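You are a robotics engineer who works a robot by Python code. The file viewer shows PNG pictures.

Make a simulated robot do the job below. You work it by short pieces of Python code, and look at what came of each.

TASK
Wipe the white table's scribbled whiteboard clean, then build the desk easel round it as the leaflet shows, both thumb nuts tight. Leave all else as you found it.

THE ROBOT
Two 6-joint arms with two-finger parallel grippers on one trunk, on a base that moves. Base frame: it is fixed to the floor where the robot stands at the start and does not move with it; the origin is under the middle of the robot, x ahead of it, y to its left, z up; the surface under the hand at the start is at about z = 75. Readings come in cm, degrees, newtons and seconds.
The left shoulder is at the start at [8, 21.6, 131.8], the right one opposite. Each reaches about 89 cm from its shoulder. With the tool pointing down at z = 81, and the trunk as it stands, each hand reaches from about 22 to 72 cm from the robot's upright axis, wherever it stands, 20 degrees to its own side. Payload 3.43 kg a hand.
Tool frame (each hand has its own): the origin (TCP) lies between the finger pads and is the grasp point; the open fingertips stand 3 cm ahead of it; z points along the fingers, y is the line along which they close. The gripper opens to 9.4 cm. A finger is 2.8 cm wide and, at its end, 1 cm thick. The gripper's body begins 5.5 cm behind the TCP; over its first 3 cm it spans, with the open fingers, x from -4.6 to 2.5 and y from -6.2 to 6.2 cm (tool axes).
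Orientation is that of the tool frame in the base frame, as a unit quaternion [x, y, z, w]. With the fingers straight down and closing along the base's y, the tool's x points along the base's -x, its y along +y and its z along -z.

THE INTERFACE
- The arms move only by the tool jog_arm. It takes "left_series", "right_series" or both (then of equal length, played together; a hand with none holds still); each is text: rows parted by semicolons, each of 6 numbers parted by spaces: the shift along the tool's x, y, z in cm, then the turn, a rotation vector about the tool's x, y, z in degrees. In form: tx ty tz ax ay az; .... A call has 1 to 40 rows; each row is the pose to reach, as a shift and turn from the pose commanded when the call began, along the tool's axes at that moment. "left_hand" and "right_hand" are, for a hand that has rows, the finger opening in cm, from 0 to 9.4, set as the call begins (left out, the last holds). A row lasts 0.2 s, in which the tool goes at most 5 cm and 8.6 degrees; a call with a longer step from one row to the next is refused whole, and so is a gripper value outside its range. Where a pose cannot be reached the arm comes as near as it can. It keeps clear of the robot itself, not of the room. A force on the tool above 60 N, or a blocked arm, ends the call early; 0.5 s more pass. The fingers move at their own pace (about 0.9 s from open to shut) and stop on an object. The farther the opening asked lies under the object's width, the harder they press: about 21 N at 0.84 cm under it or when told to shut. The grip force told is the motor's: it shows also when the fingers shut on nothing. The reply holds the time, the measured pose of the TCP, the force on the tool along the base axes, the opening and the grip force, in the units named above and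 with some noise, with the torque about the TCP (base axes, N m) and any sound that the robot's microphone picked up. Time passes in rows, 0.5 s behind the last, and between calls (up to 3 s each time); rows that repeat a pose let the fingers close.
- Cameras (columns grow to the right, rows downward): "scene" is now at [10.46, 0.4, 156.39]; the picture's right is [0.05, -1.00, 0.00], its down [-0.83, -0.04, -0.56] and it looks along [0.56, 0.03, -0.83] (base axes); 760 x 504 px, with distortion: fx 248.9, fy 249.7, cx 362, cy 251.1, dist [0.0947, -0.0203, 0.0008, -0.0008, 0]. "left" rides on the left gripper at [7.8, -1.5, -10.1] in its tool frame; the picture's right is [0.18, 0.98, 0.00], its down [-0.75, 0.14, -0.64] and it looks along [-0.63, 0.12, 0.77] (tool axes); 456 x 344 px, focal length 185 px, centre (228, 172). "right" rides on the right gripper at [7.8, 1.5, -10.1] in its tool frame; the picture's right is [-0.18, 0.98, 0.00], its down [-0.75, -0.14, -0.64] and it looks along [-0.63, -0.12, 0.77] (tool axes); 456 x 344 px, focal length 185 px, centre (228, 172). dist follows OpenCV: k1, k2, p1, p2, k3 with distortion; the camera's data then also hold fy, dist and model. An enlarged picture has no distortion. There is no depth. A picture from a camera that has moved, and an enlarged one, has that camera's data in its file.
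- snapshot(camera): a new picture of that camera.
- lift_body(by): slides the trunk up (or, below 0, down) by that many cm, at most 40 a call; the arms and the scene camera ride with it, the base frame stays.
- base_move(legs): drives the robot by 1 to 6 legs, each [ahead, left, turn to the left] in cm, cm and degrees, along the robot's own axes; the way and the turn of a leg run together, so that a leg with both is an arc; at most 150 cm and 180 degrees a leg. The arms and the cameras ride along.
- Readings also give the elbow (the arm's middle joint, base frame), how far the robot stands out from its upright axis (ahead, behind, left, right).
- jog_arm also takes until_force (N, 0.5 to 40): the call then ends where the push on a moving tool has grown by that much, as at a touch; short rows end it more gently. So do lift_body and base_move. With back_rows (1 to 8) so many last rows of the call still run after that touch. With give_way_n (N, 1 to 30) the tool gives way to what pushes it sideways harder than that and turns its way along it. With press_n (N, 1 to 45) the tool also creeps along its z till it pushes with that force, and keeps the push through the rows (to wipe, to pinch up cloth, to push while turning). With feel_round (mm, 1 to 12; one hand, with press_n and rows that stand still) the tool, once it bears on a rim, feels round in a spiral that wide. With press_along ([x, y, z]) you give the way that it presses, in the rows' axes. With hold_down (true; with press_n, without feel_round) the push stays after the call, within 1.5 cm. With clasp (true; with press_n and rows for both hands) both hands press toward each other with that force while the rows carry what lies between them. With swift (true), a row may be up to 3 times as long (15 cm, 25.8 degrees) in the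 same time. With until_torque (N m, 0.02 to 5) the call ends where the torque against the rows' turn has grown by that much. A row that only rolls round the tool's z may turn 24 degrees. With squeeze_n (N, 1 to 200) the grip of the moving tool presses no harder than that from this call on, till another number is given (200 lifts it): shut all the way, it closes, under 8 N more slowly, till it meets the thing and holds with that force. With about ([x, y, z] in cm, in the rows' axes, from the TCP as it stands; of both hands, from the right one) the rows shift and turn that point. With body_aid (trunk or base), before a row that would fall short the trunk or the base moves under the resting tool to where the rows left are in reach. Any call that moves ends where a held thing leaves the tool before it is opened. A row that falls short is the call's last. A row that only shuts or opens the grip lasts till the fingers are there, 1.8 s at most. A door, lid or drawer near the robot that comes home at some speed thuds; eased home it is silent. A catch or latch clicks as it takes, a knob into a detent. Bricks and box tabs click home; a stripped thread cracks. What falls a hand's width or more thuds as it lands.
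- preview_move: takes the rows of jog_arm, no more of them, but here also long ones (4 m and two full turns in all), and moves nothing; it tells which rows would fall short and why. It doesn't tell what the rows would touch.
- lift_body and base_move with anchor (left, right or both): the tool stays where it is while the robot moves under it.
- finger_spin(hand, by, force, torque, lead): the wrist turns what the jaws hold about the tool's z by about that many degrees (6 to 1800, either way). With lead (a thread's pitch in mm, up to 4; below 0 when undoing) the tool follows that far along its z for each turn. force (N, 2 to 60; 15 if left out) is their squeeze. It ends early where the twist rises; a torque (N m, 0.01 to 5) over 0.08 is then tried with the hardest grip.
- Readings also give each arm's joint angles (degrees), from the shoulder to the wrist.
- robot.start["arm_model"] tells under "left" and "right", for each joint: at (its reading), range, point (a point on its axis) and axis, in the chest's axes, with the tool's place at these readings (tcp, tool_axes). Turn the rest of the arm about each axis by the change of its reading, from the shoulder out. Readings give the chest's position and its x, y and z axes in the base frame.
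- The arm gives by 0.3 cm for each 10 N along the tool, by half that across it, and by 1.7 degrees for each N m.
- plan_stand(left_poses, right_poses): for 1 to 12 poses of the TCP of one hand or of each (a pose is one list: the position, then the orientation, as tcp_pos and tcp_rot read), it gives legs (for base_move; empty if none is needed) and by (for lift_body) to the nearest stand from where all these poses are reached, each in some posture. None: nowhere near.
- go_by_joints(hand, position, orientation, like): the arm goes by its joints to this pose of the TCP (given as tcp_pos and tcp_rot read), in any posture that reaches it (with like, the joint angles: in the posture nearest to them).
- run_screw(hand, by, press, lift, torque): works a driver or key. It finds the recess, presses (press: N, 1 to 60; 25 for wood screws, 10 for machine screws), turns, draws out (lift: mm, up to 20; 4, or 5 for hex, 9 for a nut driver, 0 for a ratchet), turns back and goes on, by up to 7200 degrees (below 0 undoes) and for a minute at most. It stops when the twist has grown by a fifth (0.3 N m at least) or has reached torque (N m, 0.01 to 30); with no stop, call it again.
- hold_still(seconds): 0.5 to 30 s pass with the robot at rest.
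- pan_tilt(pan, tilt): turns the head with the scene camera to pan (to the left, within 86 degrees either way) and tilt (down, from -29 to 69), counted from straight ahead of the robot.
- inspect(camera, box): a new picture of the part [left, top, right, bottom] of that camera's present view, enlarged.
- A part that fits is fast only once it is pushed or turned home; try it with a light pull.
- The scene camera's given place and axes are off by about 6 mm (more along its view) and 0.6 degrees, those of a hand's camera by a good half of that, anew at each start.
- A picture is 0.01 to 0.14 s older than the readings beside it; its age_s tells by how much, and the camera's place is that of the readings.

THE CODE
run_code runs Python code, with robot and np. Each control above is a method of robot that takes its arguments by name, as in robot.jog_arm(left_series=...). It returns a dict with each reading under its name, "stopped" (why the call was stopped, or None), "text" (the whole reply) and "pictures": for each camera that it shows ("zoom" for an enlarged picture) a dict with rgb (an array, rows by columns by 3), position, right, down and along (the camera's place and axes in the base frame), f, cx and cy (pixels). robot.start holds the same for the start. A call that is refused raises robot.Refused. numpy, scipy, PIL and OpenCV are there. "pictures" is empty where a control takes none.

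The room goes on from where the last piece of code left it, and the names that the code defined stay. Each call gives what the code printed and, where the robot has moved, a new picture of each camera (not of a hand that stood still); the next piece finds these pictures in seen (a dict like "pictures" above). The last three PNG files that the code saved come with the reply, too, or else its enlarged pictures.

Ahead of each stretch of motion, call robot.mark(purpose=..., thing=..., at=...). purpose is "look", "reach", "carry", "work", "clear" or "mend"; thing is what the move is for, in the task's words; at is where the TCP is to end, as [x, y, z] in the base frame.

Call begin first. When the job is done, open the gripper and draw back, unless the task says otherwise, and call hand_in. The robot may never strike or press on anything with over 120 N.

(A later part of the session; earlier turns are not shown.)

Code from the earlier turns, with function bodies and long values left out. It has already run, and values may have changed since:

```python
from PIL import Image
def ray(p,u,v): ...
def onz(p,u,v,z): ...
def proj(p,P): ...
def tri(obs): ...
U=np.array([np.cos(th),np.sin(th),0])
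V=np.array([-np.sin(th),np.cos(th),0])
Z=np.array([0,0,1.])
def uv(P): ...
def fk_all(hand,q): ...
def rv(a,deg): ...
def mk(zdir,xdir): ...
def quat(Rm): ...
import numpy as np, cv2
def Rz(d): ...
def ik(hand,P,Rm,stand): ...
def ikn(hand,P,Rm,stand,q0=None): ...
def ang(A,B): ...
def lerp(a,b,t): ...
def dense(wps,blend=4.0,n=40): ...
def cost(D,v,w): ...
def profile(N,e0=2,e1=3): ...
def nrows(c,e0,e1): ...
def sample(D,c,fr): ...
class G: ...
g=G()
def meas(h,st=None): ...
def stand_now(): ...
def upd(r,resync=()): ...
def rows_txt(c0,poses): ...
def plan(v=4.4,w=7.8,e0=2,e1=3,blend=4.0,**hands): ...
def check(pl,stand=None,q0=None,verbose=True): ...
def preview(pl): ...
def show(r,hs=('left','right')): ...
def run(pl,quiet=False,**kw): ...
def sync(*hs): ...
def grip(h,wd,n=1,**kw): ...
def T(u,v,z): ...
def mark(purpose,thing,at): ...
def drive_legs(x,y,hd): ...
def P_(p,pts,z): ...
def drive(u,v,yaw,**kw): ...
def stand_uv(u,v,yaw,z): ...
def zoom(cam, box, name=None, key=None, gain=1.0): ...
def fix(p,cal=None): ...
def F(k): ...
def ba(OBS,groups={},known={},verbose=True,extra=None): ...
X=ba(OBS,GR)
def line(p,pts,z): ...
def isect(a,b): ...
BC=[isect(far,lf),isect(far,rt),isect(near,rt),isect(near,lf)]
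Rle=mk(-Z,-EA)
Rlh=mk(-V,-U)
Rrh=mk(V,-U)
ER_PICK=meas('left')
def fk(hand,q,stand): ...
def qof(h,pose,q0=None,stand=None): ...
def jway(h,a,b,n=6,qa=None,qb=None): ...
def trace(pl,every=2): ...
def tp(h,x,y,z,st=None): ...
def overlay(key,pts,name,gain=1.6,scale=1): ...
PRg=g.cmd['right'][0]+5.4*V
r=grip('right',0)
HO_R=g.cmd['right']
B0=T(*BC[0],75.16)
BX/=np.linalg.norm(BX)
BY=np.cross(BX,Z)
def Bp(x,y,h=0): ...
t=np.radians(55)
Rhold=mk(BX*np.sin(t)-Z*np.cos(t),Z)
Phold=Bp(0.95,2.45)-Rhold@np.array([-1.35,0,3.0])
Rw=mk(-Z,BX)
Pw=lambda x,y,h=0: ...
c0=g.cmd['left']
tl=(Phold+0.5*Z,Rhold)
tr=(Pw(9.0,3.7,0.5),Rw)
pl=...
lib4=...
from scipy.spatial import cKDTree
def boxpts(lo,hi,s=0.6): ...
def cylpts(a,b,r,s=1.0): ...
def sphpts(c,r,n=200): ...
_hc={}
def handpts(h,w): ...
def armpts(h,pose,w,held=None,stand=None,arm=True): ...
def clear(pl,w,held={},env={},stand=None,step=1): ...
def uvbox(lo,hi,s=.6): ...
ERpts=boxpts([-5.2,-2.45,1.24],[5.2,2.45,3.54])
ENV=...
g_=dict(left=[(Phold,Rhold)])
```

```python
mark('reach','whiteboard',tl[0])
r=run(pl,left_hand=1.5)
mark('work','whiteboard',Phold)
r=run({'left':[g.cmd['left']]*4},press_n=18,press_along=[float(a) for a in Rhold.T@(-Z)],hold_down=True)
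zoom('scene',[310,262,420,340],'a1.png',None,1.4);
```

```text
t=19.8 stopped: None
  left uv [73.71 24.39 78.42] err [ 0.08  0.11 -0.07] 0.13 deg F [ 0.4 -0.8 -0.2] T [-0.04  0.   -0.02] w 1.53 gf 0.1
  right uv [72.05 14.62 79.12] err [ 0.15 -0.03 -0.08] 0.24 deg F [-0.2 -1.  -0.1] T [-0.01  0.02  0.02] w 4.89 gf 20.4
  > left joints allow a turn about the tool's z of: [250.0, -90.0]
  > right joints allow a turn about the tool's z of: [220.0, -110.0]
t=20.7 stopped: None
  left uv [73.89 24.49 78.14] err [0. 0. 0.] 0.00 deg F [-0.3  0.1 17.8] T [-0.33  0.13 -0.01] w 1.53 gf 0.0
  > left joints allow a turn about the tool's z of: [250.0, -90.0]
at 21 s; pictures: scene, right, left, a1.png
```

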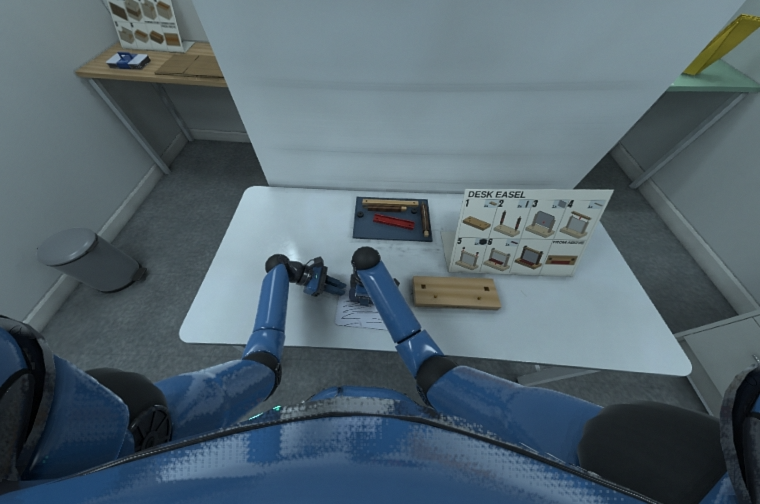

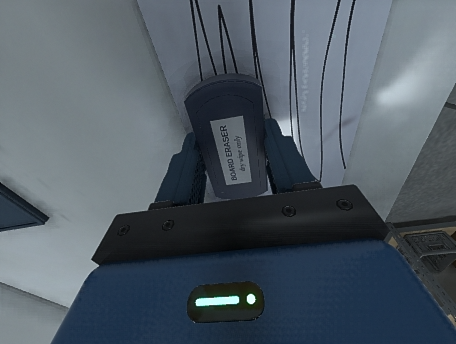

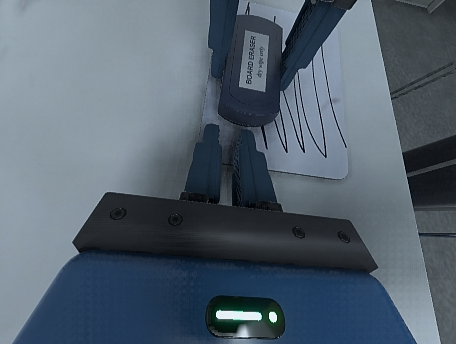

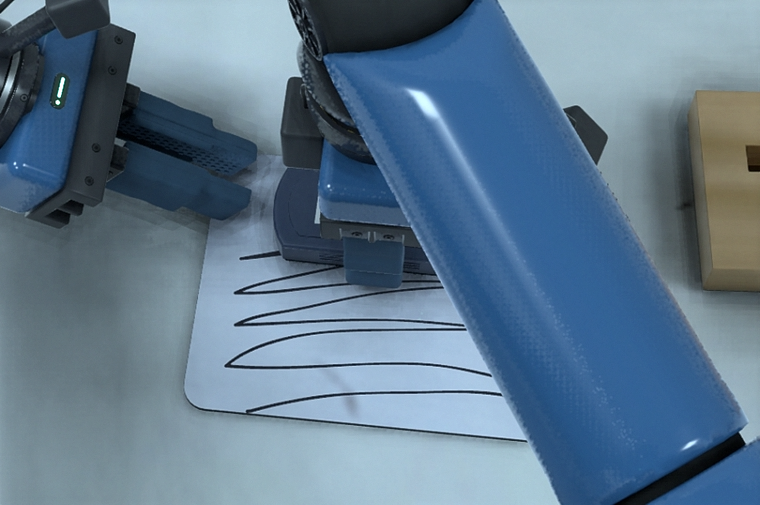

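```python
zoom('scene',[405,262,510,322],None,'s5base',1.4)
def wipe(pts,N=10,lead=0,v=3.0):
    z0=g.cmd['right'][0][2]; ps=[g.cmd['right']]*lead; c=g.cmd['right']
    wp=[]
    for x,y in pts:
        P=Pw(x,y); P[2]=z0; wp.append((P,Rw))
    # each leg eased on its own, so that the turning points are really reached
    for w_ in wp:
        d=np.linalg.norm(w_[0]-c[0]); n=max(1,int(np.ceil(d/v*1.25)))
        ps+=[lerp(c,w_,0.5-0.5*np.cos(np.pi*(0.12+0.88*k/n))) if k<n else w_ for k in range(1,n+1)]; c=w_
    print(len(ps),'rows')
    return run({'right':ps},press_n=N)
mark('work','whiteboard',Pw(16.4,3.6))
r=wipe([(8.3,3.6),(16.4,3.6),(8.3,3.6),(16.4,3.6)],lead=3); show(r,['left'])
zoom('scene',[310,262,420,340],'a1.png',None,1.4);
```

```text
16 rows
t=24.3 stopped: None
  right uv [71.69  7.33 78.82] err [0. 0. 0.] 0.00 deg F [1.3 2.4 9.2] T [ 0.07  0.13 -0.03] w 4.89 gf 21.1
  > right joints allow a turn about the tool's z of: [230.0, -100.0]
t=24.3 stopped: None
  left uv [73.8  24.54 78.07] err [-0.08  0.06 -0.07] 0.13 deg F [-1.3 -0.4 17.2] T [-0.27  0.11 -0.02] w 1.52 gf 0.1
  > right joints allow a turn about the tool's z of: [230.0, -100.0]
at 24 s; pictures: scene, right, a1.png
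```

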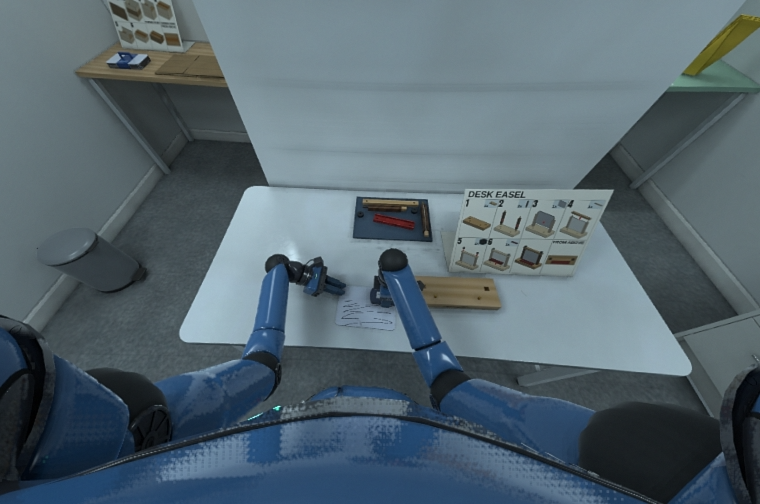

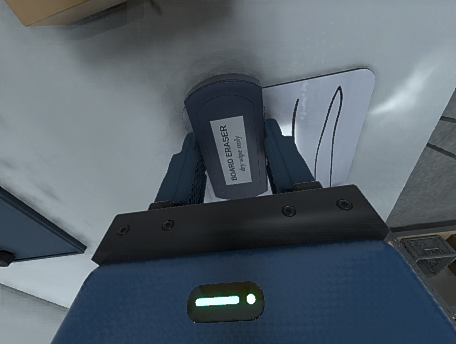

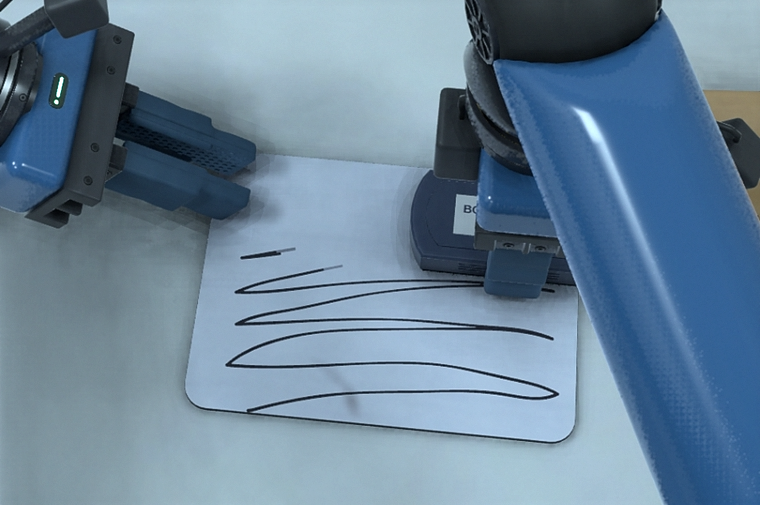

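```python
mark('work','whiteboard',Pw(5.0,12.4))
r=wipe([(16.4,7.4),(4.9,7.4),(16.4,7.4),(16.4,10.0),(4.9,10.0),(4.9,12.5),(16.4,12.5),(4.9,12.5)]); show(r,['left'])
zoom('right',[110,0,400,170],'a1.png',None,1.5); zoom('left',[180,0,380,190],'a2.png',None,1.5);
```

```text
31 rows
t=30.9 stopped: None
  right uv [63.36 18.95 78.76] err [0. 0. 0.] 0.00 deg F [-1.1 -4.1 10.2] T [-0.04 -0.05  0.  ] w 4.93 gf 21.0
  > right joints allow a turn about the tool's z of: [210.0, -120.0]
t=30.9 stopped: None
  left uv [73.8  24.38 77.99] err [-0.11 -0.09 -0.15] 0.11 deg F [-0.6  0.  19.3] T [-0.31  0.12  0.  ] w 1.55 gf 0.0
  > right joints allow a turn about the tool's z of: [210.0, -120.0]
at 31 s; pictures: scene, right, a1.png, a2.png
```

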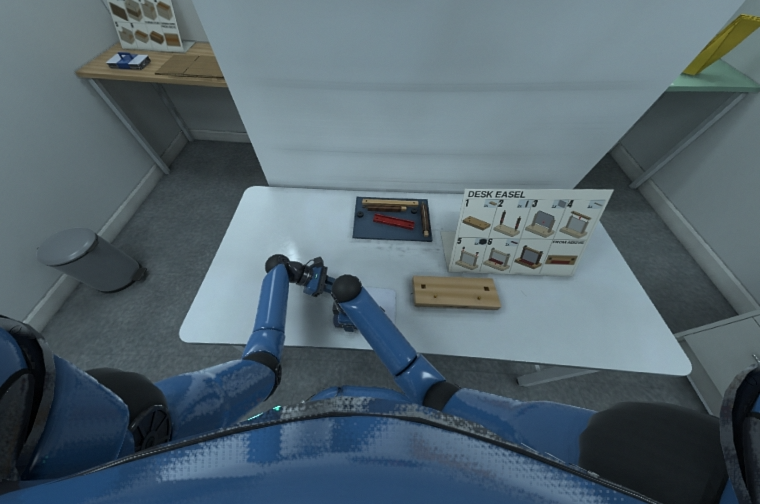

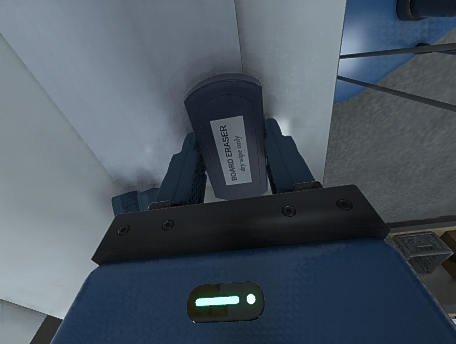

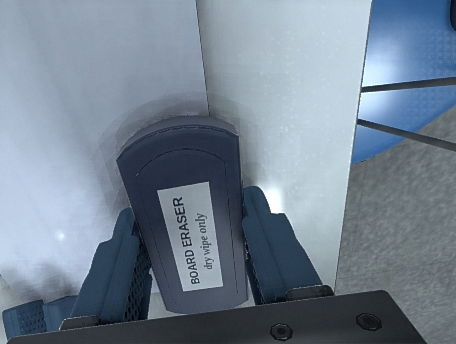

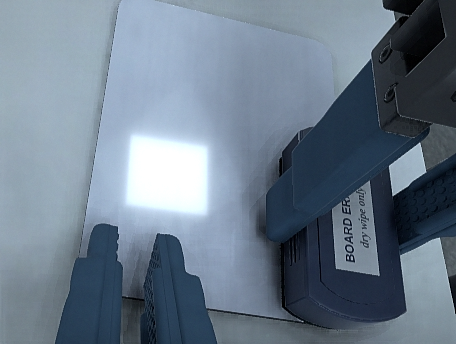

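```python
zoom('scene',[405,262,510,322],None,'s5base',1.4)
c=g.cmd['right']; up=(c[0]+3.5*Z+1.5*BX,c[1])
pl=plan(right=[up+(3,)]+jway('right',up,HO_R,5)+[HO_R])
check(pl); trace(pl); clear(pl,{'left':1.5,'right':4.9},{'right':ERpts},ENV)
mark('carry','eraser',HO_R[0])
r=run(pl)
p=zoom('scene',[328,278,404,336],'a1.png','s6board',1.4)
im=p['rgb'].astype(float).mean(2); hp=im-cv2.GaussianBlur(im,(0,0),12); Image.fromarray(np.clip(128+hp*12,0,255).astype(np.uint8)).save('a2.png')
zoom('left',[180,0,380,190],'a3.png',None,1.3);
```

```text
right 19 rows; margin 7.3 at row 1; jump 5.9; elbow z min 95.4; end q [  1.  -4.   0. 115.  91. -92.  20.]
right (63,18,80) (63,18,83) (63,18,84) (63,18,85) (64,18,87) (64,17,90) (65,16,94) (65,14,98) (66,12,101) (66,11,103)
clearance {'hands': (4.94, 6), 'right z': (76.47, 0)}
t=35.8 stopped: None
  right uv [ 65.96  11.49 102.61] err [ 0.09  0.13 -0.39] 0.13 deg F [-0.2 -0.4 -0.1] T [-0.01  0.01  0.02] w 4.93 gf 20.6
  > right joints allow a turn about the tool's z of: [150.0, -190.0]
at 36 s; pictures: scene, right, a1.png, a2.png, a3.png
```

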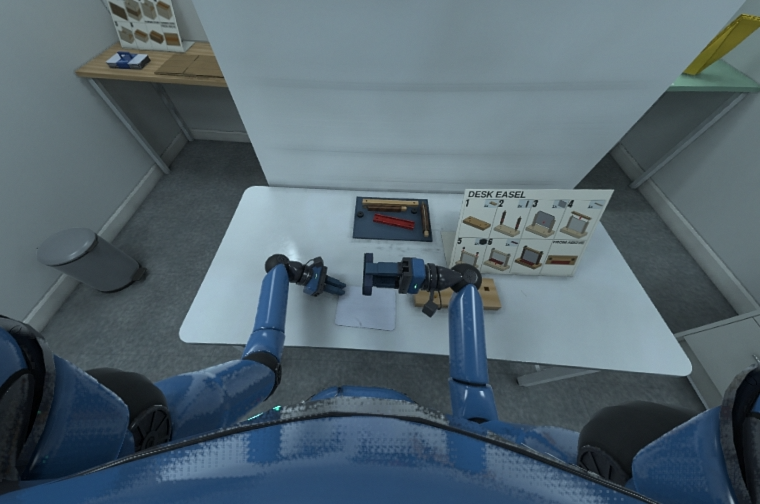

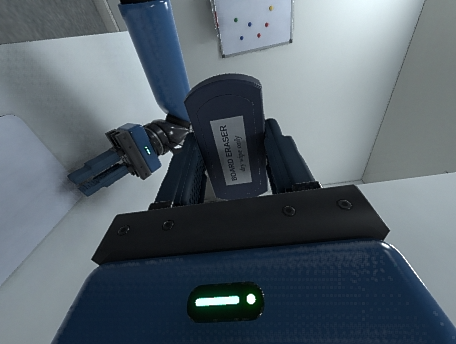

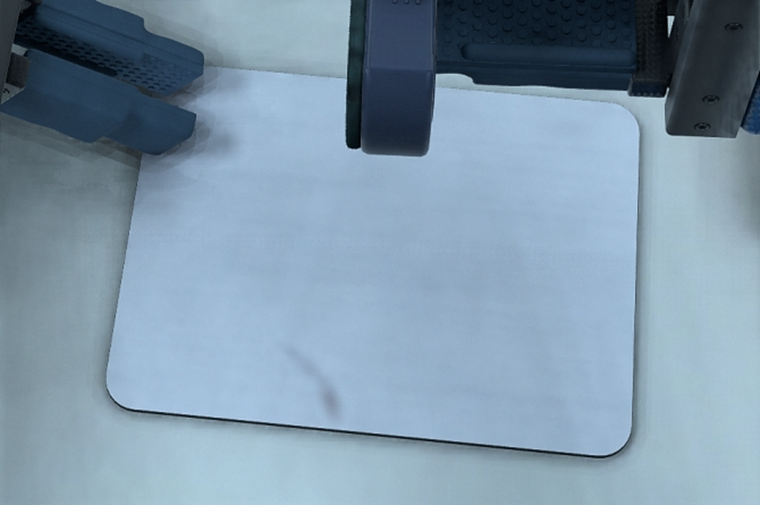

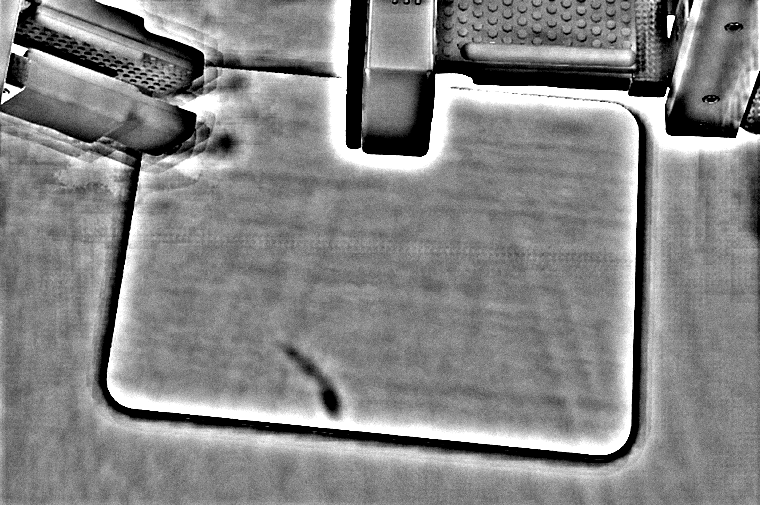

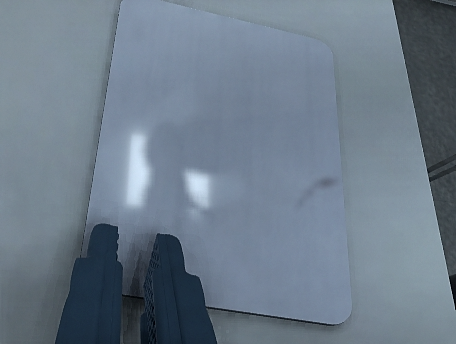

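```python
def rect(key,z=75.2,res=30,x0=-1,x1=21,y0=-1,y1=15.5):
    p=F(key); xs=np.arange(x0,x1,1/res); ys=np.arange(y0,y1,1/res); gx,gy=np.meshgrid(xs,ys)
    Pq=B0[None,None]+gx[...,None]*BX+gy[...,None]*BY-p['position']
    d=Pq@p['along']; mx=(p['cx']+p['f']*(Pq@p['right'])/d).astype(np.float32); my=(p['cy']+p['f']*(Pq@p['down'])/d).astype(np.float32)
    return cv2.remap(p['rgb'],mx,my,cv2.INTER_LINEAR)
a=rect('s1board'); b=rect('s6board')
for im in (a,b):
    gI=cv2.GaussianBlur(im.astype(float),(0,0),1.5); spot=gI[int(14.3*30):int(14.8*30),int(9.2*30):int(10.2*30)].reshape(-1,3); ref=gI[int(14.3*30):int(14.8*30),int(11*30):int(12*30)].reshape(-1,3).mean(0)
    print(spot.min(0)/ref)
Image.fromarray(np.clip(np.hstack([a,b])*1.4,0,255).astype(np.uint8)).save('a1.png')
p=zoom('scene',[335,240,435,305],'a2.png','s6ho',1.8)
```

```text
[0.82 0.79 0.8 ]
[0.86 0.83 0.83]
at 36 s; pictures: a1.png, a2.png
```

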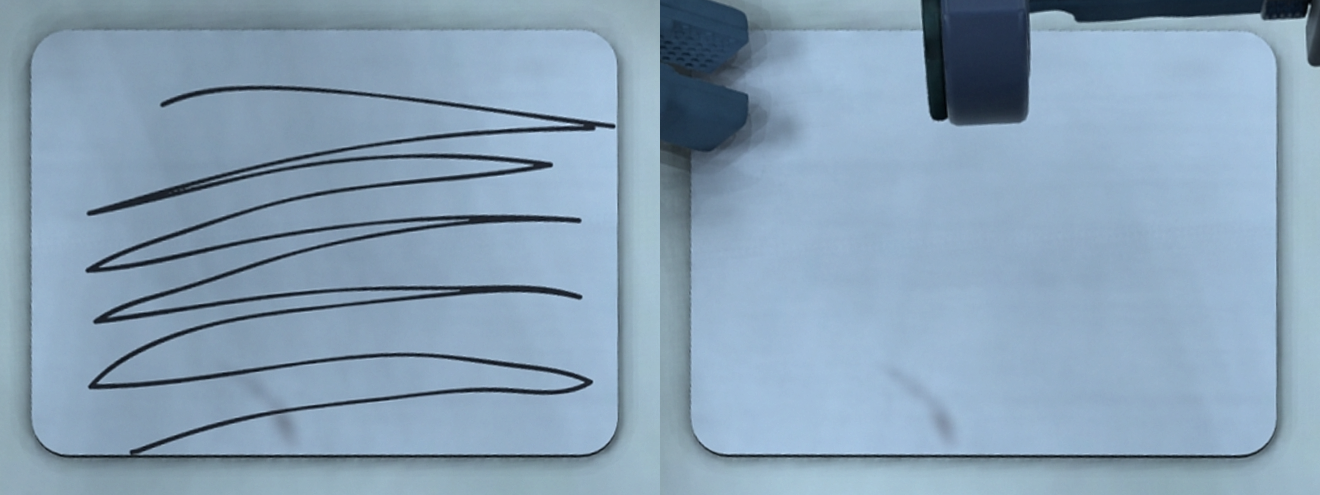

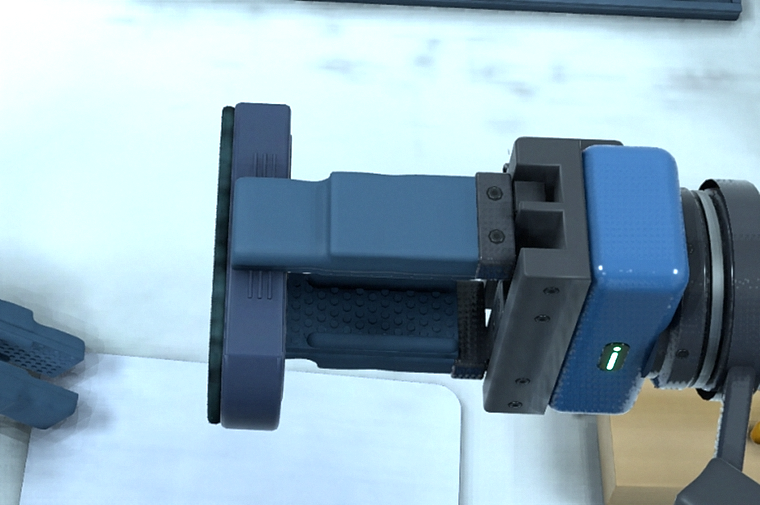

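```python
sync('right')
dR=g.cmd['right'][0]-T(65.89,11.48,102.94)
PLh=T(68.97,16.14,102.85)+dR
c=g.cmd['left']
pl=plan(left=[(c[0]+4*Z-1.0*BX,c[1],3),(PLh+9*V-4*Z,lerp((PLh,Rhold),(PLh,Rlh),0.9)[1],4),(PLh+4.5*V+0.3*Z,Rlh)])
check(pl); clear(pl,{'left':7.0,'right':4.9},{'right':ERpts},ENV)
mark('reach','eraser',PLh)
# lift off before the fingers spread
a={'left':pl['left'][:3]}; b={'left':pl['left'][3:]}
print(uv(a['left'][-1][0]))
r=run(a,quiet=True); r=run(b,left_hand=7.0)
sync('left')
p=zoom('scene',[335,240,435,305],'a2.png','s7ho',1.8)
```

```text
left 16 rows; margin 11.0 at row 11; jump 5.5; elbow z min 95.6; end q [ 10.   1.   0. 109.  93. -99.  20.]
clearance {'hands': (2.75, 15), 'left z': (76.61, 0)}
[73.36 25.44 84.03]
t=39.7 stopped: None
  left uv [ 69.08  20.1  102.12] err [-0.07 -0.55 -0.7 ] 0.91 deg F [ 0.4  1.4 -0.8] T [-0.03  0.01  0.03] w 6.98 gf 0.0
  > left joints allow a turn about the tool's z of: [190.0, -150.0]
at 40 s; pictures: scene, left, a2.png
```

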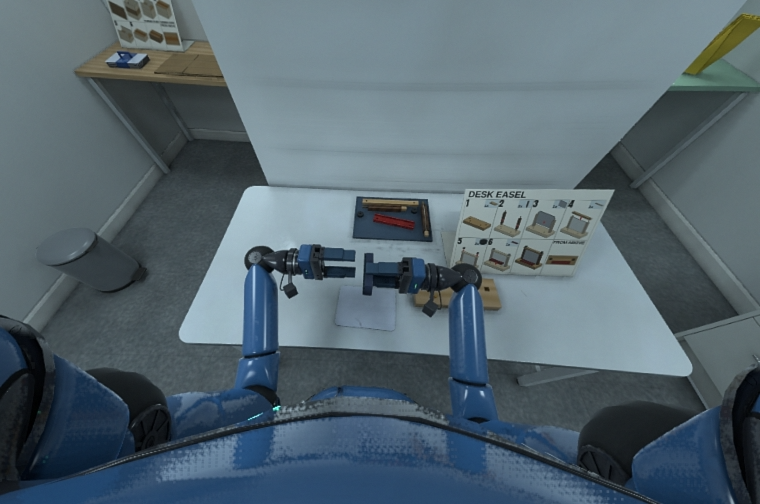

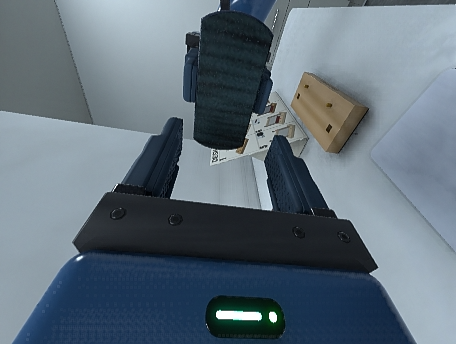

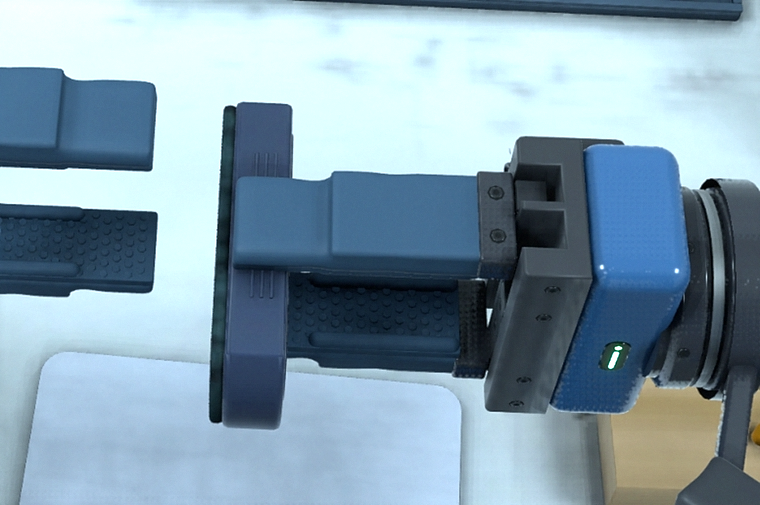

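```python
mark('reach','eraser',PLh)
r=run(plan(left=[(PLh,Rlh)],v=2.0,e0=1,e1=2),quiet=True)
r=grip('left',0); show(r,['right'])
c0=g.cmd['right']
mark('clear','eraser',c0[0]-4*V)
run({'right':[c0]*3+[(c0[0]-d*V,c0[1]) for d in (0.8,2.4,4.0)]},right_hand=7.0)
p=zoom('scene',[335,240,435,305],'a2.png','s8ho',1.8)
# measure the tray parts with the calibrated camera
pt=F('s1tray')
def T2(a,b): 
    Pq,e=tri([(F('s0tray'),*a),(F('s1tray'),*b)]); return uv(Pq),e
print('A top near L',T2((201,136),(177,152)),'R',T2((470,181),(448,162)))
print('A bottom near L',T2((197,166),(177,177)),'R',T2((462,210),(444,188)))
print('B top',T2((636,170),(609,122)),T2((679,175),(650,124)),T2((654,357),(673,334)),T2((607,350),(628,333)))
print('bar',T2((174,73),(134,81)),T2((620,149),(583,99)),T2((615,174),(585,128)),T2((166,97),(132,110)))
```

```text
t=42.5 stopped: None
  left uv [ 69.06  16.29 102.43] err [ 0.04  0.13 -0.09] 0.51 deg F [0.2 0.5 2. ] T [-0.03  0.02 -0.02] w 4.9 gf 21.0
  > left joints allow a turn about the tool's z of: [190.0, -150.0]
t=42.5 stopped: None
  right uv [ 65.99  11.51 102.57] err [ 0.03  0.01 -0.04] 0.26 deg F [-0.1 -0.7  0.8] T [-0.07  0.1  -0.03] w 4.93 gf 21.0
  > left joints allow a turn about the tool's z of: [190.0, -150.0]
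t=45.5 stopped: None
  right uv [ 66.03   7.37 102.61] err [ 0.04 -0.13  0.  ] 0.50 deg F [-1.   0.3  0.3] T [-0.02  0.02 -0.03] w 7.02 gf 0.0
  > right joints allow a turn about the tool's z of: [150.0, -190.0]
A top near L (array([111.73,  14.92,  77.72]), [0.02, 0.02]) R (array([111.89,   0.6 ,  77.51]), [0.06, 0.06])
A bottom near L (array([111.7 ,  14.92,  75.83]), [0.02, 0.02]) R (array([111.43,   0.65,  75.99]), [0.03, 0.03])
B top (array([114.72,  -7.87,  77.84]), [0.12, 0.12]) (array([114.42,  -9.99,  78.14]), [0.07, 0.07]) (array([100.24,  -9.82,  78.12]), [0.01, 0.01]) (array([100.14,  -7.57,  78.17]), [0.03, 0.03])
bar (array([117.53,  17.48,  77.07]), [0.01, 0.01]) (array([117.38,  -6.93,  76.93]), [0.04, 0.04]) (array([115.12,  -6.85,  77.02]), [0.03, 0.03]) (array([115.24,  17.47,  77.17]), [0.0, 0.0])
at 46 s; pictures: scene, right, left, a2.png
```

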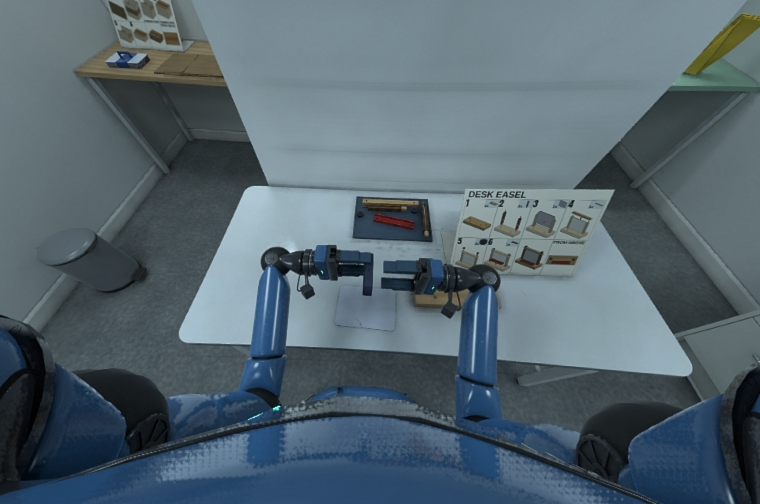

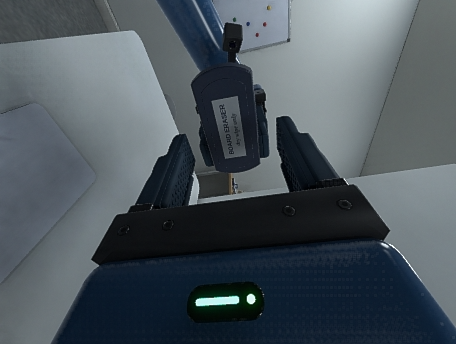

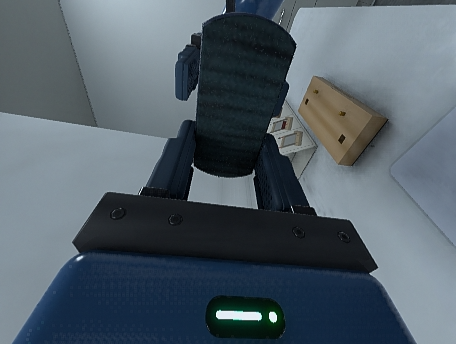

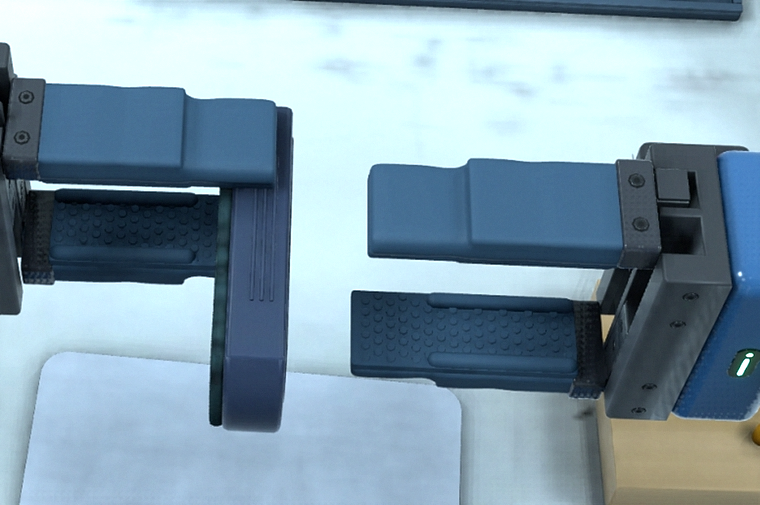

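```python
def jfull(h,qb,n=8,qa=None):
    qa=qof(h,g.cmd[h]) if qa is None else qa
    return [fk(h,qa+(np.array(qb,float)-qa)*t,stand_now()) for t in np.linspace(0,1,n+1)[1:]]
qr=[8,12,0,100,0,-72,155]
print(uv(fk('right',qr,stand_now())[0]))
Pd=ER_PICK[0].copy()
pl=plan(left=[(Pd+Z*5,Rle,4),(Pd+0.6*Z,Rle)],right=jfull('right',qr),e1=4)
ERl=boxpts([-2.3,-2.45,1.07],[8.1,2.45,3.4])
check(pl); trace(pl); clear(pl,{'left':4.9,'right':7.0},{'left':ERl},ENV); preview(pl)
```

```text
[ 88.8  -16.08  89.92]
left 24 rows; margin 15.9 at row 14; jump 8.9; elbow z min 95.6; end q [-15.  41.   0.  42.  -0. -83.  50.]
right 24 rows; margin 16.9 at row 0; jump 7.0; elbow z min 95.4; end q [  8.  12.   0. 100.  -0. -72. 155.]
left (69,16,102) (71,16,101) (73,17,99) (75,17,97) (77,17,95) (80,18,93) (82,18,91) (84,18,89) (86,19,87) (88,19,85) (90,19,82) (90,19,80)
right (66,7,102) (69,7,100) (71,6,98) (74,5,96) (76,3,94) (78,1,92) (81,-1,91) (83,-4,90) (85,-7,89) (87,-11,89) (88,-14,89) (89,-16,90)
clearance {'hands': (2.33, 2), 'left z': (75.65, 23), 'right z': (84.64, 17), 'right base': (6.92, 15), 'right leaflet': (0.06, 19)}
every row is in reach
at 46 s; pictures: scene
```

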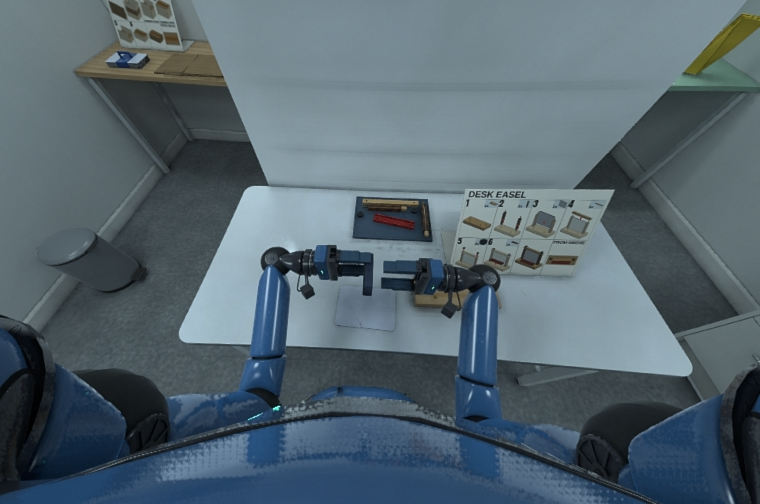

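```python
qr=[0,-12,0,132,0,-72,155]
print(uv(fk('right',qr,stand_now())[0]))
c=g.cmd['right']; q1=qof('right',(c[0]-3*V,c[1]))
pl=plan(left=[(Pd+Z*5,Rle,4),(Pd+0.6*Z,Rle)],right=[(c[0]-3*V,c[1])]+jfull('right',qr,qa=q1),e1=4)
check(pl); trace(pl); clear(pl,{'left':4.9,'right':7.0},{'left':ERl},ENV); preview(pl)
```

```text
[74.92 -8.3  94.57]
left 23 rows; margin 15.9 at row 13; jump 9.1; elbow z min 95.6; end q [-15.  41.   0.  42.  -0. -83.  50.]
right 23 rows; margin 12.9 at row 1; jump 7.6; elbow z min 95.4; end q [ -0. -12.   0. 132.  -0. -72. 155.]
left (69,16,102) (71,16,101) (73,17,98) (76,17,96) (78,18,94) (80,18,92) (82,18,90) (85,19,88) (87,19,86) (89,19,84) (90,19,81) (90,19,79)
right (66,6,103) (67,5,101) (68,5,99) (69,5,97) (70,4,95) (71,3,94) (72,1,93) (73,-1,92) (74,-3,92) (75,-6,93) (75,-8,94) (75,-8,95)
clearance {'hands': (3.68, 5), 'left z': (75.65, 22), 'right z': (87.63, 14), 'right base': (9.8, 16)}
every row is in reach
at 46 s; pictures: scene
```

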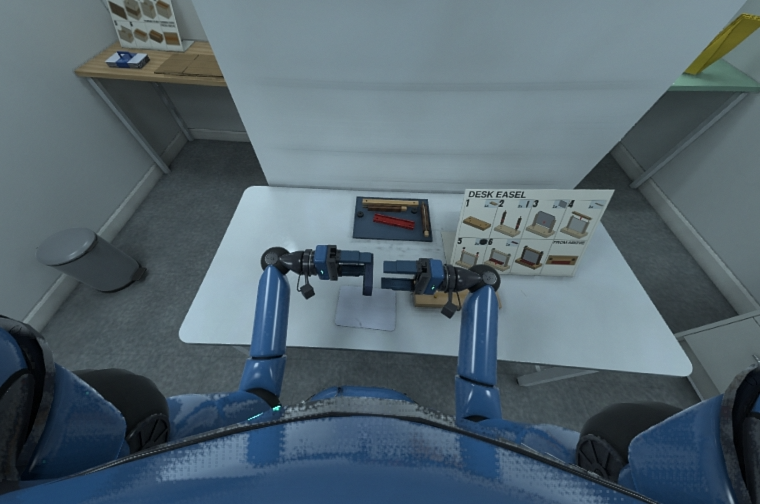

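```python
mark('carry','eraser',Pd)
r=run(pl,right_hand=3.6)
c=g.cmd['left']
r=run({'left':[(c[0]-d*Z,c[1]) for d in (0.3,0.55,0.75,0.9)]},until_force=2.5)
```

```text
t=50.5 stopped: None
  left uv [90.1  19.7  78.86] err [ 0.13  0.25 -0.19] 0.41 deg F [-0.4  0.2  0.7] T [-0.01  0.    0.02] w 4.9 gf 20.7
  right uv [74.9  -8.37 94.36] err [-0.03 -0.07 -0.21] 0.18 deg F [ 0.3  0.5 -0.3] T [-0.04 -0.03 -0.02] w 3.61 gf 0.1
  > left joints allow a turn about the tool's z of: [220.0, -120.0]
  > right joints allow a turn about the tool's z of: [10.0, -320.0]
t=51.6 stopped: stopped in row 3 (left hand): the force on the tool changed by as much as was asked; the commanded pose now lies on the row's line, as far along as the tool got
  left uv [90.04 19.63 78.6 ] err [0. 0. 0.] 0.00 deg F [-0.1  0.   0.4] T [0.05 0.01 0.04] w 4.9 gf 20.9
  > left joints allow a turn about the tool's z of: [220.0, -120.0]
  > stopped in row 3 (left hand): the force on the tool changed by as much as was asked; the commanded pose now lies on the row's line, as far along as the tool got
at 52 s; pictures: scene, right, left
```

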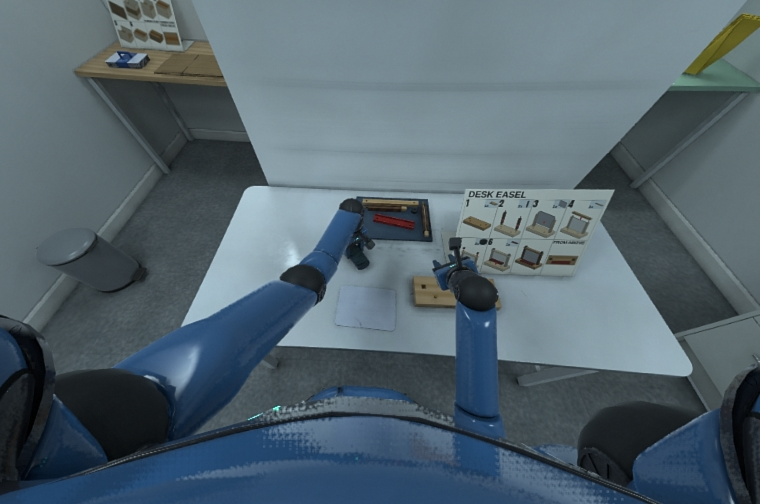

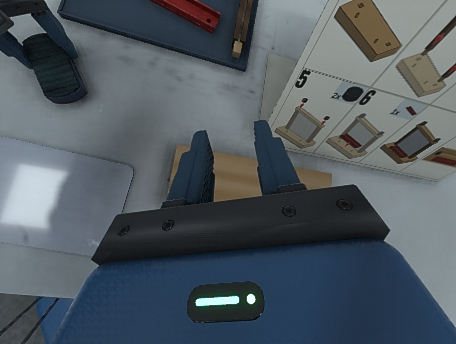

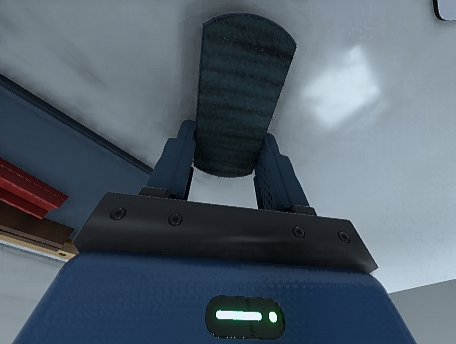

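```python
zoom('right',[140,0,290,90],None,'r9tray',1.6)
S2a=stand_uv(37,23.5,12,121.8); S2b=stand_uv(37,-5,-25,121.8)
def rep(name,h,P,Rm,st):
    s=[x for x in ik(h,P,Rm,st)]
    if not s: print(name,'out of reach'); return
    s.sort(key=lambda t:-t[1]); print(name,[(x[0].round(0),round(x[1]),'elb',uv(x[2]).round(0)) for x in s[:2] if x[1]>-10])
HL=T(75.4,-5.27,78.16); HR=T(75.72,-26.08,78.16)
rep('B pick','right',T(107.5,-8.8,79.3),mk(-Z,U),S2a)
rep('B insert','right',HL+7.2*Z-2.4*V,mk(V,Z),S2b)
def holdpose(C,tilt,d):  # contact point C, pointing horizontally along d
    t=np.radians(tilt); Rm=mk(d*np.sin(t)-Z*np.cos(t),Z); return C-Rm@np.array([-1.35,0,3.0]),Rm
for yw in (0,20): rep('L hold %d'%yw,'left',*holdpose(T(75.4,-3.1,78.16),68,Rz(yw)@(-V)),S2b)
t=np.radians(55); RA=mk(-V*np.sin(t)-Z*np.cos(t),Z)
rep('A pick','left',T(112.9,11,78.8),RA,S2b)
RAi=mk(-V*np.cos(t)-Z*np.sin(t),V)
for zz in (121.8,131.8): rep('A insert','left',HR+10.5*Z+2*V,RAi,S2b[:3]+(zz,))
for yw in (0,-20,-40): rep('R hold %d'%yw,'right',*holdpose(T(75.7,-28.2,78.16),68,Rz(yw)@V),S2b)
for n,P,xd in [('bar',T(116.4,5.3,78.9),-U),('nut1',T(108.9,18.1,79),-U),('nut2',T(112,-4.9,79),-U)]: rep(n,'left',P,mk(-Z,-V if n=='bar' else xd),S2b)
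```

```text
B pick [(array([  24.,   44.,    0.,   56.,    0., -100.,  168.]), 4, 'elb', array([76., -2., 98.]))]
B insert [(array([-25.,   7.,   0.,  87.,  90., -90.,  95.]), 25, 'elb', array([ 43., -28.,  86.])), (array([-25.,   7.,   0.,  87., -90.,  90., -85.]), 25, 'elb', array([ 43., -28.,  86.]))]
L hold 0 [(array([  43.,  -20.,    0.,  120.,   70., -110.,   93.]), 5, 'elb', array([45.,  9., 86.])), (array([  43.,  -20.,    0.,  120., -110.,  110.,  -87.]), 5, 'elb', array([45.,  9., 86.]))]
L hold 20 [(array([ 46., -32.,   0., 127.,  68., -93.,  94.]), 20, 'elb', array([38.,  5., 89.])), (array([  46.,  -32.,    0.,  127., -112.,   93.,  -86.]), 20, 'elb', array([38.,  5., 89.]))]
A pick out of reach
A insert [(array([ -21.,    5.,    0.,  129.,   24., -106.,  -31.]), 9, 'elb', array([58.,  6., 86.])), (array([ -21.,    5.,    0.,  129., -156.,  106.,  149.]), 8, 'elb', array([58.,  6., 86.]))]
A insert [(array([-21.,  -3.,   0., 117.,  23., -88., -39.]), 27, 'elb', array([55., 10., 95.])), (array([ -21.,   -3.,    0.,  117., -157.,   88.,  141.]), 7, 'elb', array([55., 10., 95.]))]
R hold 0 [(array([   3.,   17.,    0.,   80.,   69., -118.,   86.]), -3, 'elb', array([ 47., -34.,  88.])), (array([   3.,   17.,    0.,   80., -111.,  118.,  -94.]), -3, 'elb', array([ 47., -34.,  88.]))]
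R hold -20 [(array([   6.,    5.,    0.,   95.,   70., -104.,   96.]), 11, 'elb', array([ 41., -32.,  86.])), (array([   6.,    5.,    0.,   95., -110.,  104.,  -84.]), 11, 'elb', array([ 41., -32.,  86.]))]
R hold -40 [(array([  7.,  -6.,   0., 108.,  67., -87., 104.]), 28, 'elb', array([ 35., -28.,  85.])), (array([   7.,   -6.,    0.,  108., -113.,   87.,  -76.]), 28, 'elb', array([ 35., -28.,  85.]))]
bar [(array([ 20.,  55.,   0.,  34.,  -0., -89.,  95.]), 21, 'elb', array([ 85.,   8., 104.]))]
nut1 [(array([  32.,   36.,    0.,   69.,   -0., -105.,   -7.]), 10, 'elb', array([78., 14., 95.]))]
nut2 [(array([ 10.,  47.,   0.,  50.,  -0., -96.,  15.]), 19, 'elb', array([ 81.,   4., 100.]))]
at 52 s; pictures: 107_zoom.png
```

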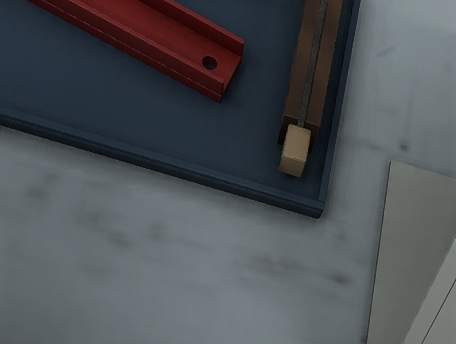

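```python
def rel(pose,sa,sb):
    """the pose that stands to stand sb as the given one does to stand sa"""
    A=Rz(sb[2]-sa[2]); return (A@(pose[0]-np.array([sa[0],sa[1],sa[3]]))+np.array([sb[0],sb[1],sb[3]]),A@pose[1])
S2c=stand_uv(36,-4,0,121.8); S2b=stand_uv(38,-1,-30,121.8)
HPL=holdpose(T(75.4,-3.1,78.16),68,-V)
rep('L hold','left',*HPL,S2c); rep('B insert','right',HL+7.2*Z-2.4*V,mk(V,Z),S2c); rep('A pick','left',T(112.9,11,78.8),RA,S2b)
ready=rel((HPL[0]+8*V+4*Z,HPL[1]),S2c,stand_now()); print(uv(ready[0]))
c=g.cmd['left']; up=(c[0]+4.5*Z,c[1])
pl=plan(left=[up+(3,)]+jway('left',up,ready,5)+[ready]); pl['left']=[c]*3+pl['left']
check(pl); trace(pl); clear(pl,{'left':6.5,'right':3.6},{},ENV)
mark('clear','eraser',ready[0])
r=run(pl,left_hand=6.5); sync()
zoom('scene',[334,240,382,274],'a1.png','s10er',1.5);
```

```text
L hold [(array([  1.,  -6.,   0., 108.,  69., -95., 100.]), 20, 'elb', array([44., 18., 85.])), (array([   1.,   -6.,    0.,  108., -111.,   95.,  -80.]), 20, 'elb', array([44., 18., 85.]))]
B insert [(array([  5.,  -7.,   0., 103.,  91., -95.,  97.]), 20, 'elb', array([ 44., -26.,  85.])), (array([  5.,  -7.,   0., 103., -89.,  95., -83.]), 20, 'elb', array([ 44., -26.,  85.]))]
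A pick [(array([ 44.,  44.,   0.,  38.,  53., -97.,  76.]), 18, 'elb', array([83., 20., 99.])), (array([  44.,   44.,    0.,   38., -127.,   97., -104.]), 18, 'elb', array([83., 20., 99.]))]
[65.9  24.49 94.55]
left 18 rows; margin 4.3 at row 17; jump 7.8; elbow z min 95.4; end q [  15.   -4.    0.  113.   73. -111.  103.]
left (90,20,79) (90,20,79) (90,20,82) (87,21,82) (84,22,83) (80,23,84) (76,23,86) (71,24,91) (67,24,94)
clearance {'left z': (75.58, 0)}
t=55.9 stopped: None
  left uv [65.98 24.56 94.55] err [0.09 0.05 0.  ] 0.31 deg F [-0.7 -0.8 -0.4] T [-0.04  0.01  0.03] w 6.52 gf 0.0
  > left joints allow a turn about the tool's z of: [270.0, -70.0]
at 56 s; pictures: scene, left, a1.png
```

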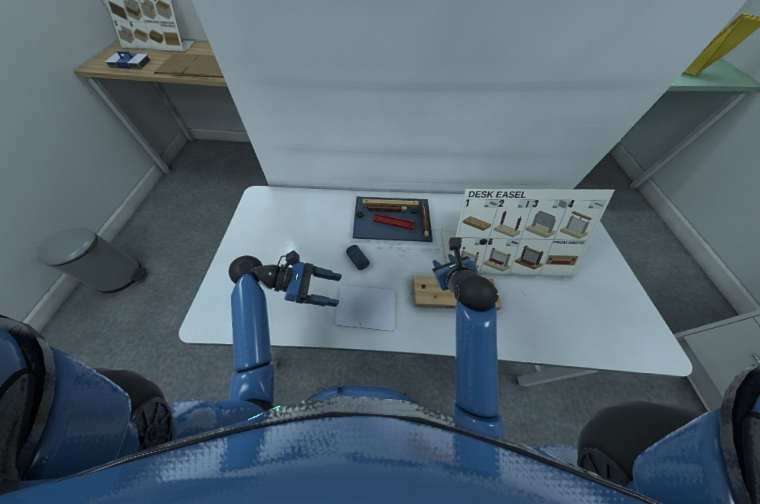

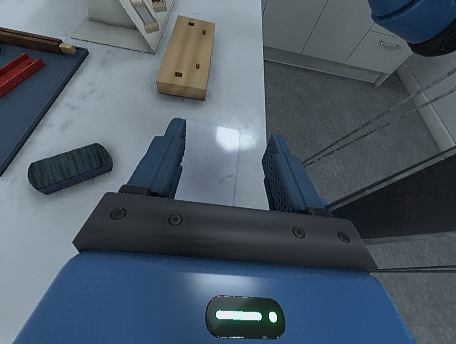

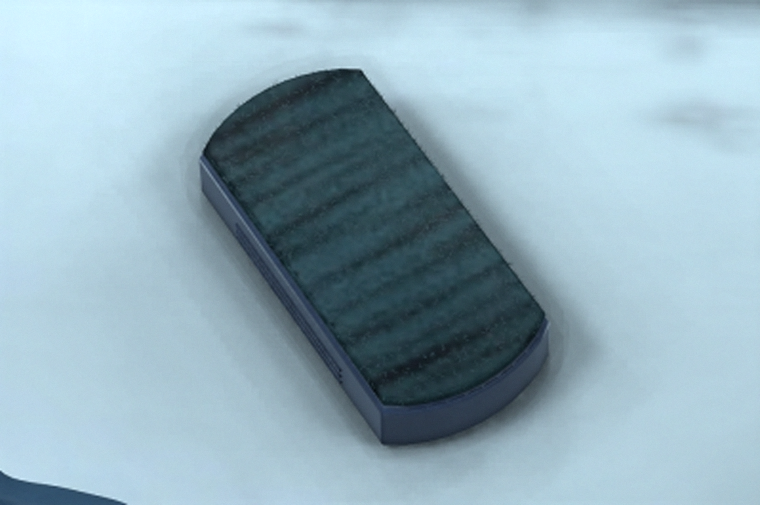

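```python
pL=fix(dict(seen['left'],cam='left')); rr=robot.snapshot(camera='right')['pictures']['right']; pR=fix(dict(rr,cam='right'))
def plane(p,a,b):
    o,d1=ray(p,*a); _,d2=ray(p,*b); n=np.cross(d1,d2); n/=np.linalg.norm(n); return n,n@o
sx,sy,sh,_=stand_now()
for a in [((302,163),(456,73)),((304,168),(456,88)),((328,208),(456,143))]:
    for b in [((0,335),(42,297)),((22,344),(58,300))]:
        n1,c1=plane(pL,*a); n2,c2=plane(pR,*b)
        print([ (Rz(sh).T@(np.linalg.solve(np.stack([n1,n2,Z]),[c1,c2,z])-[sx,sy,0])).round(1) for z in (30,75,100)])
zoom('left',[270,20,456,300],'a1.png',None,1.8); zoom('right',[0,260,110,344],'a2.png',None,1.8);
```

```text
[array([37.6, -0.5, 30. ]), array([26. ,  0.3, 75. ]), array([ 19.5,   0.8, 100. ])]
[array([39.5,  0.9, 30. ]), array([23.7, -1.3, 75. ]), array([ 15. ,  -2.6, 100. ])]
[array([37.4, -0.4, 30. ]), array([25.2,  0.9, 75. ]), array([ 18.5,   1.5, 100. ])]
[array([39.4,  1. , 30. ]), array([22.7, -0.8, 75. ]), array([ 13.5,  -1.8, 100. ])]
[array([22.2, 10.5, 30. ]), array([17.6,  6.3, 75. ]), array([ 15.1,   3.9, 100. ])]
[array([21.1,  9.9, 30. ]), array([13.2,  3.8, 75. ]), array([  8.8,   0.5, 100. ])]
at 56 s; pictures: a1.png, a2.png
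```

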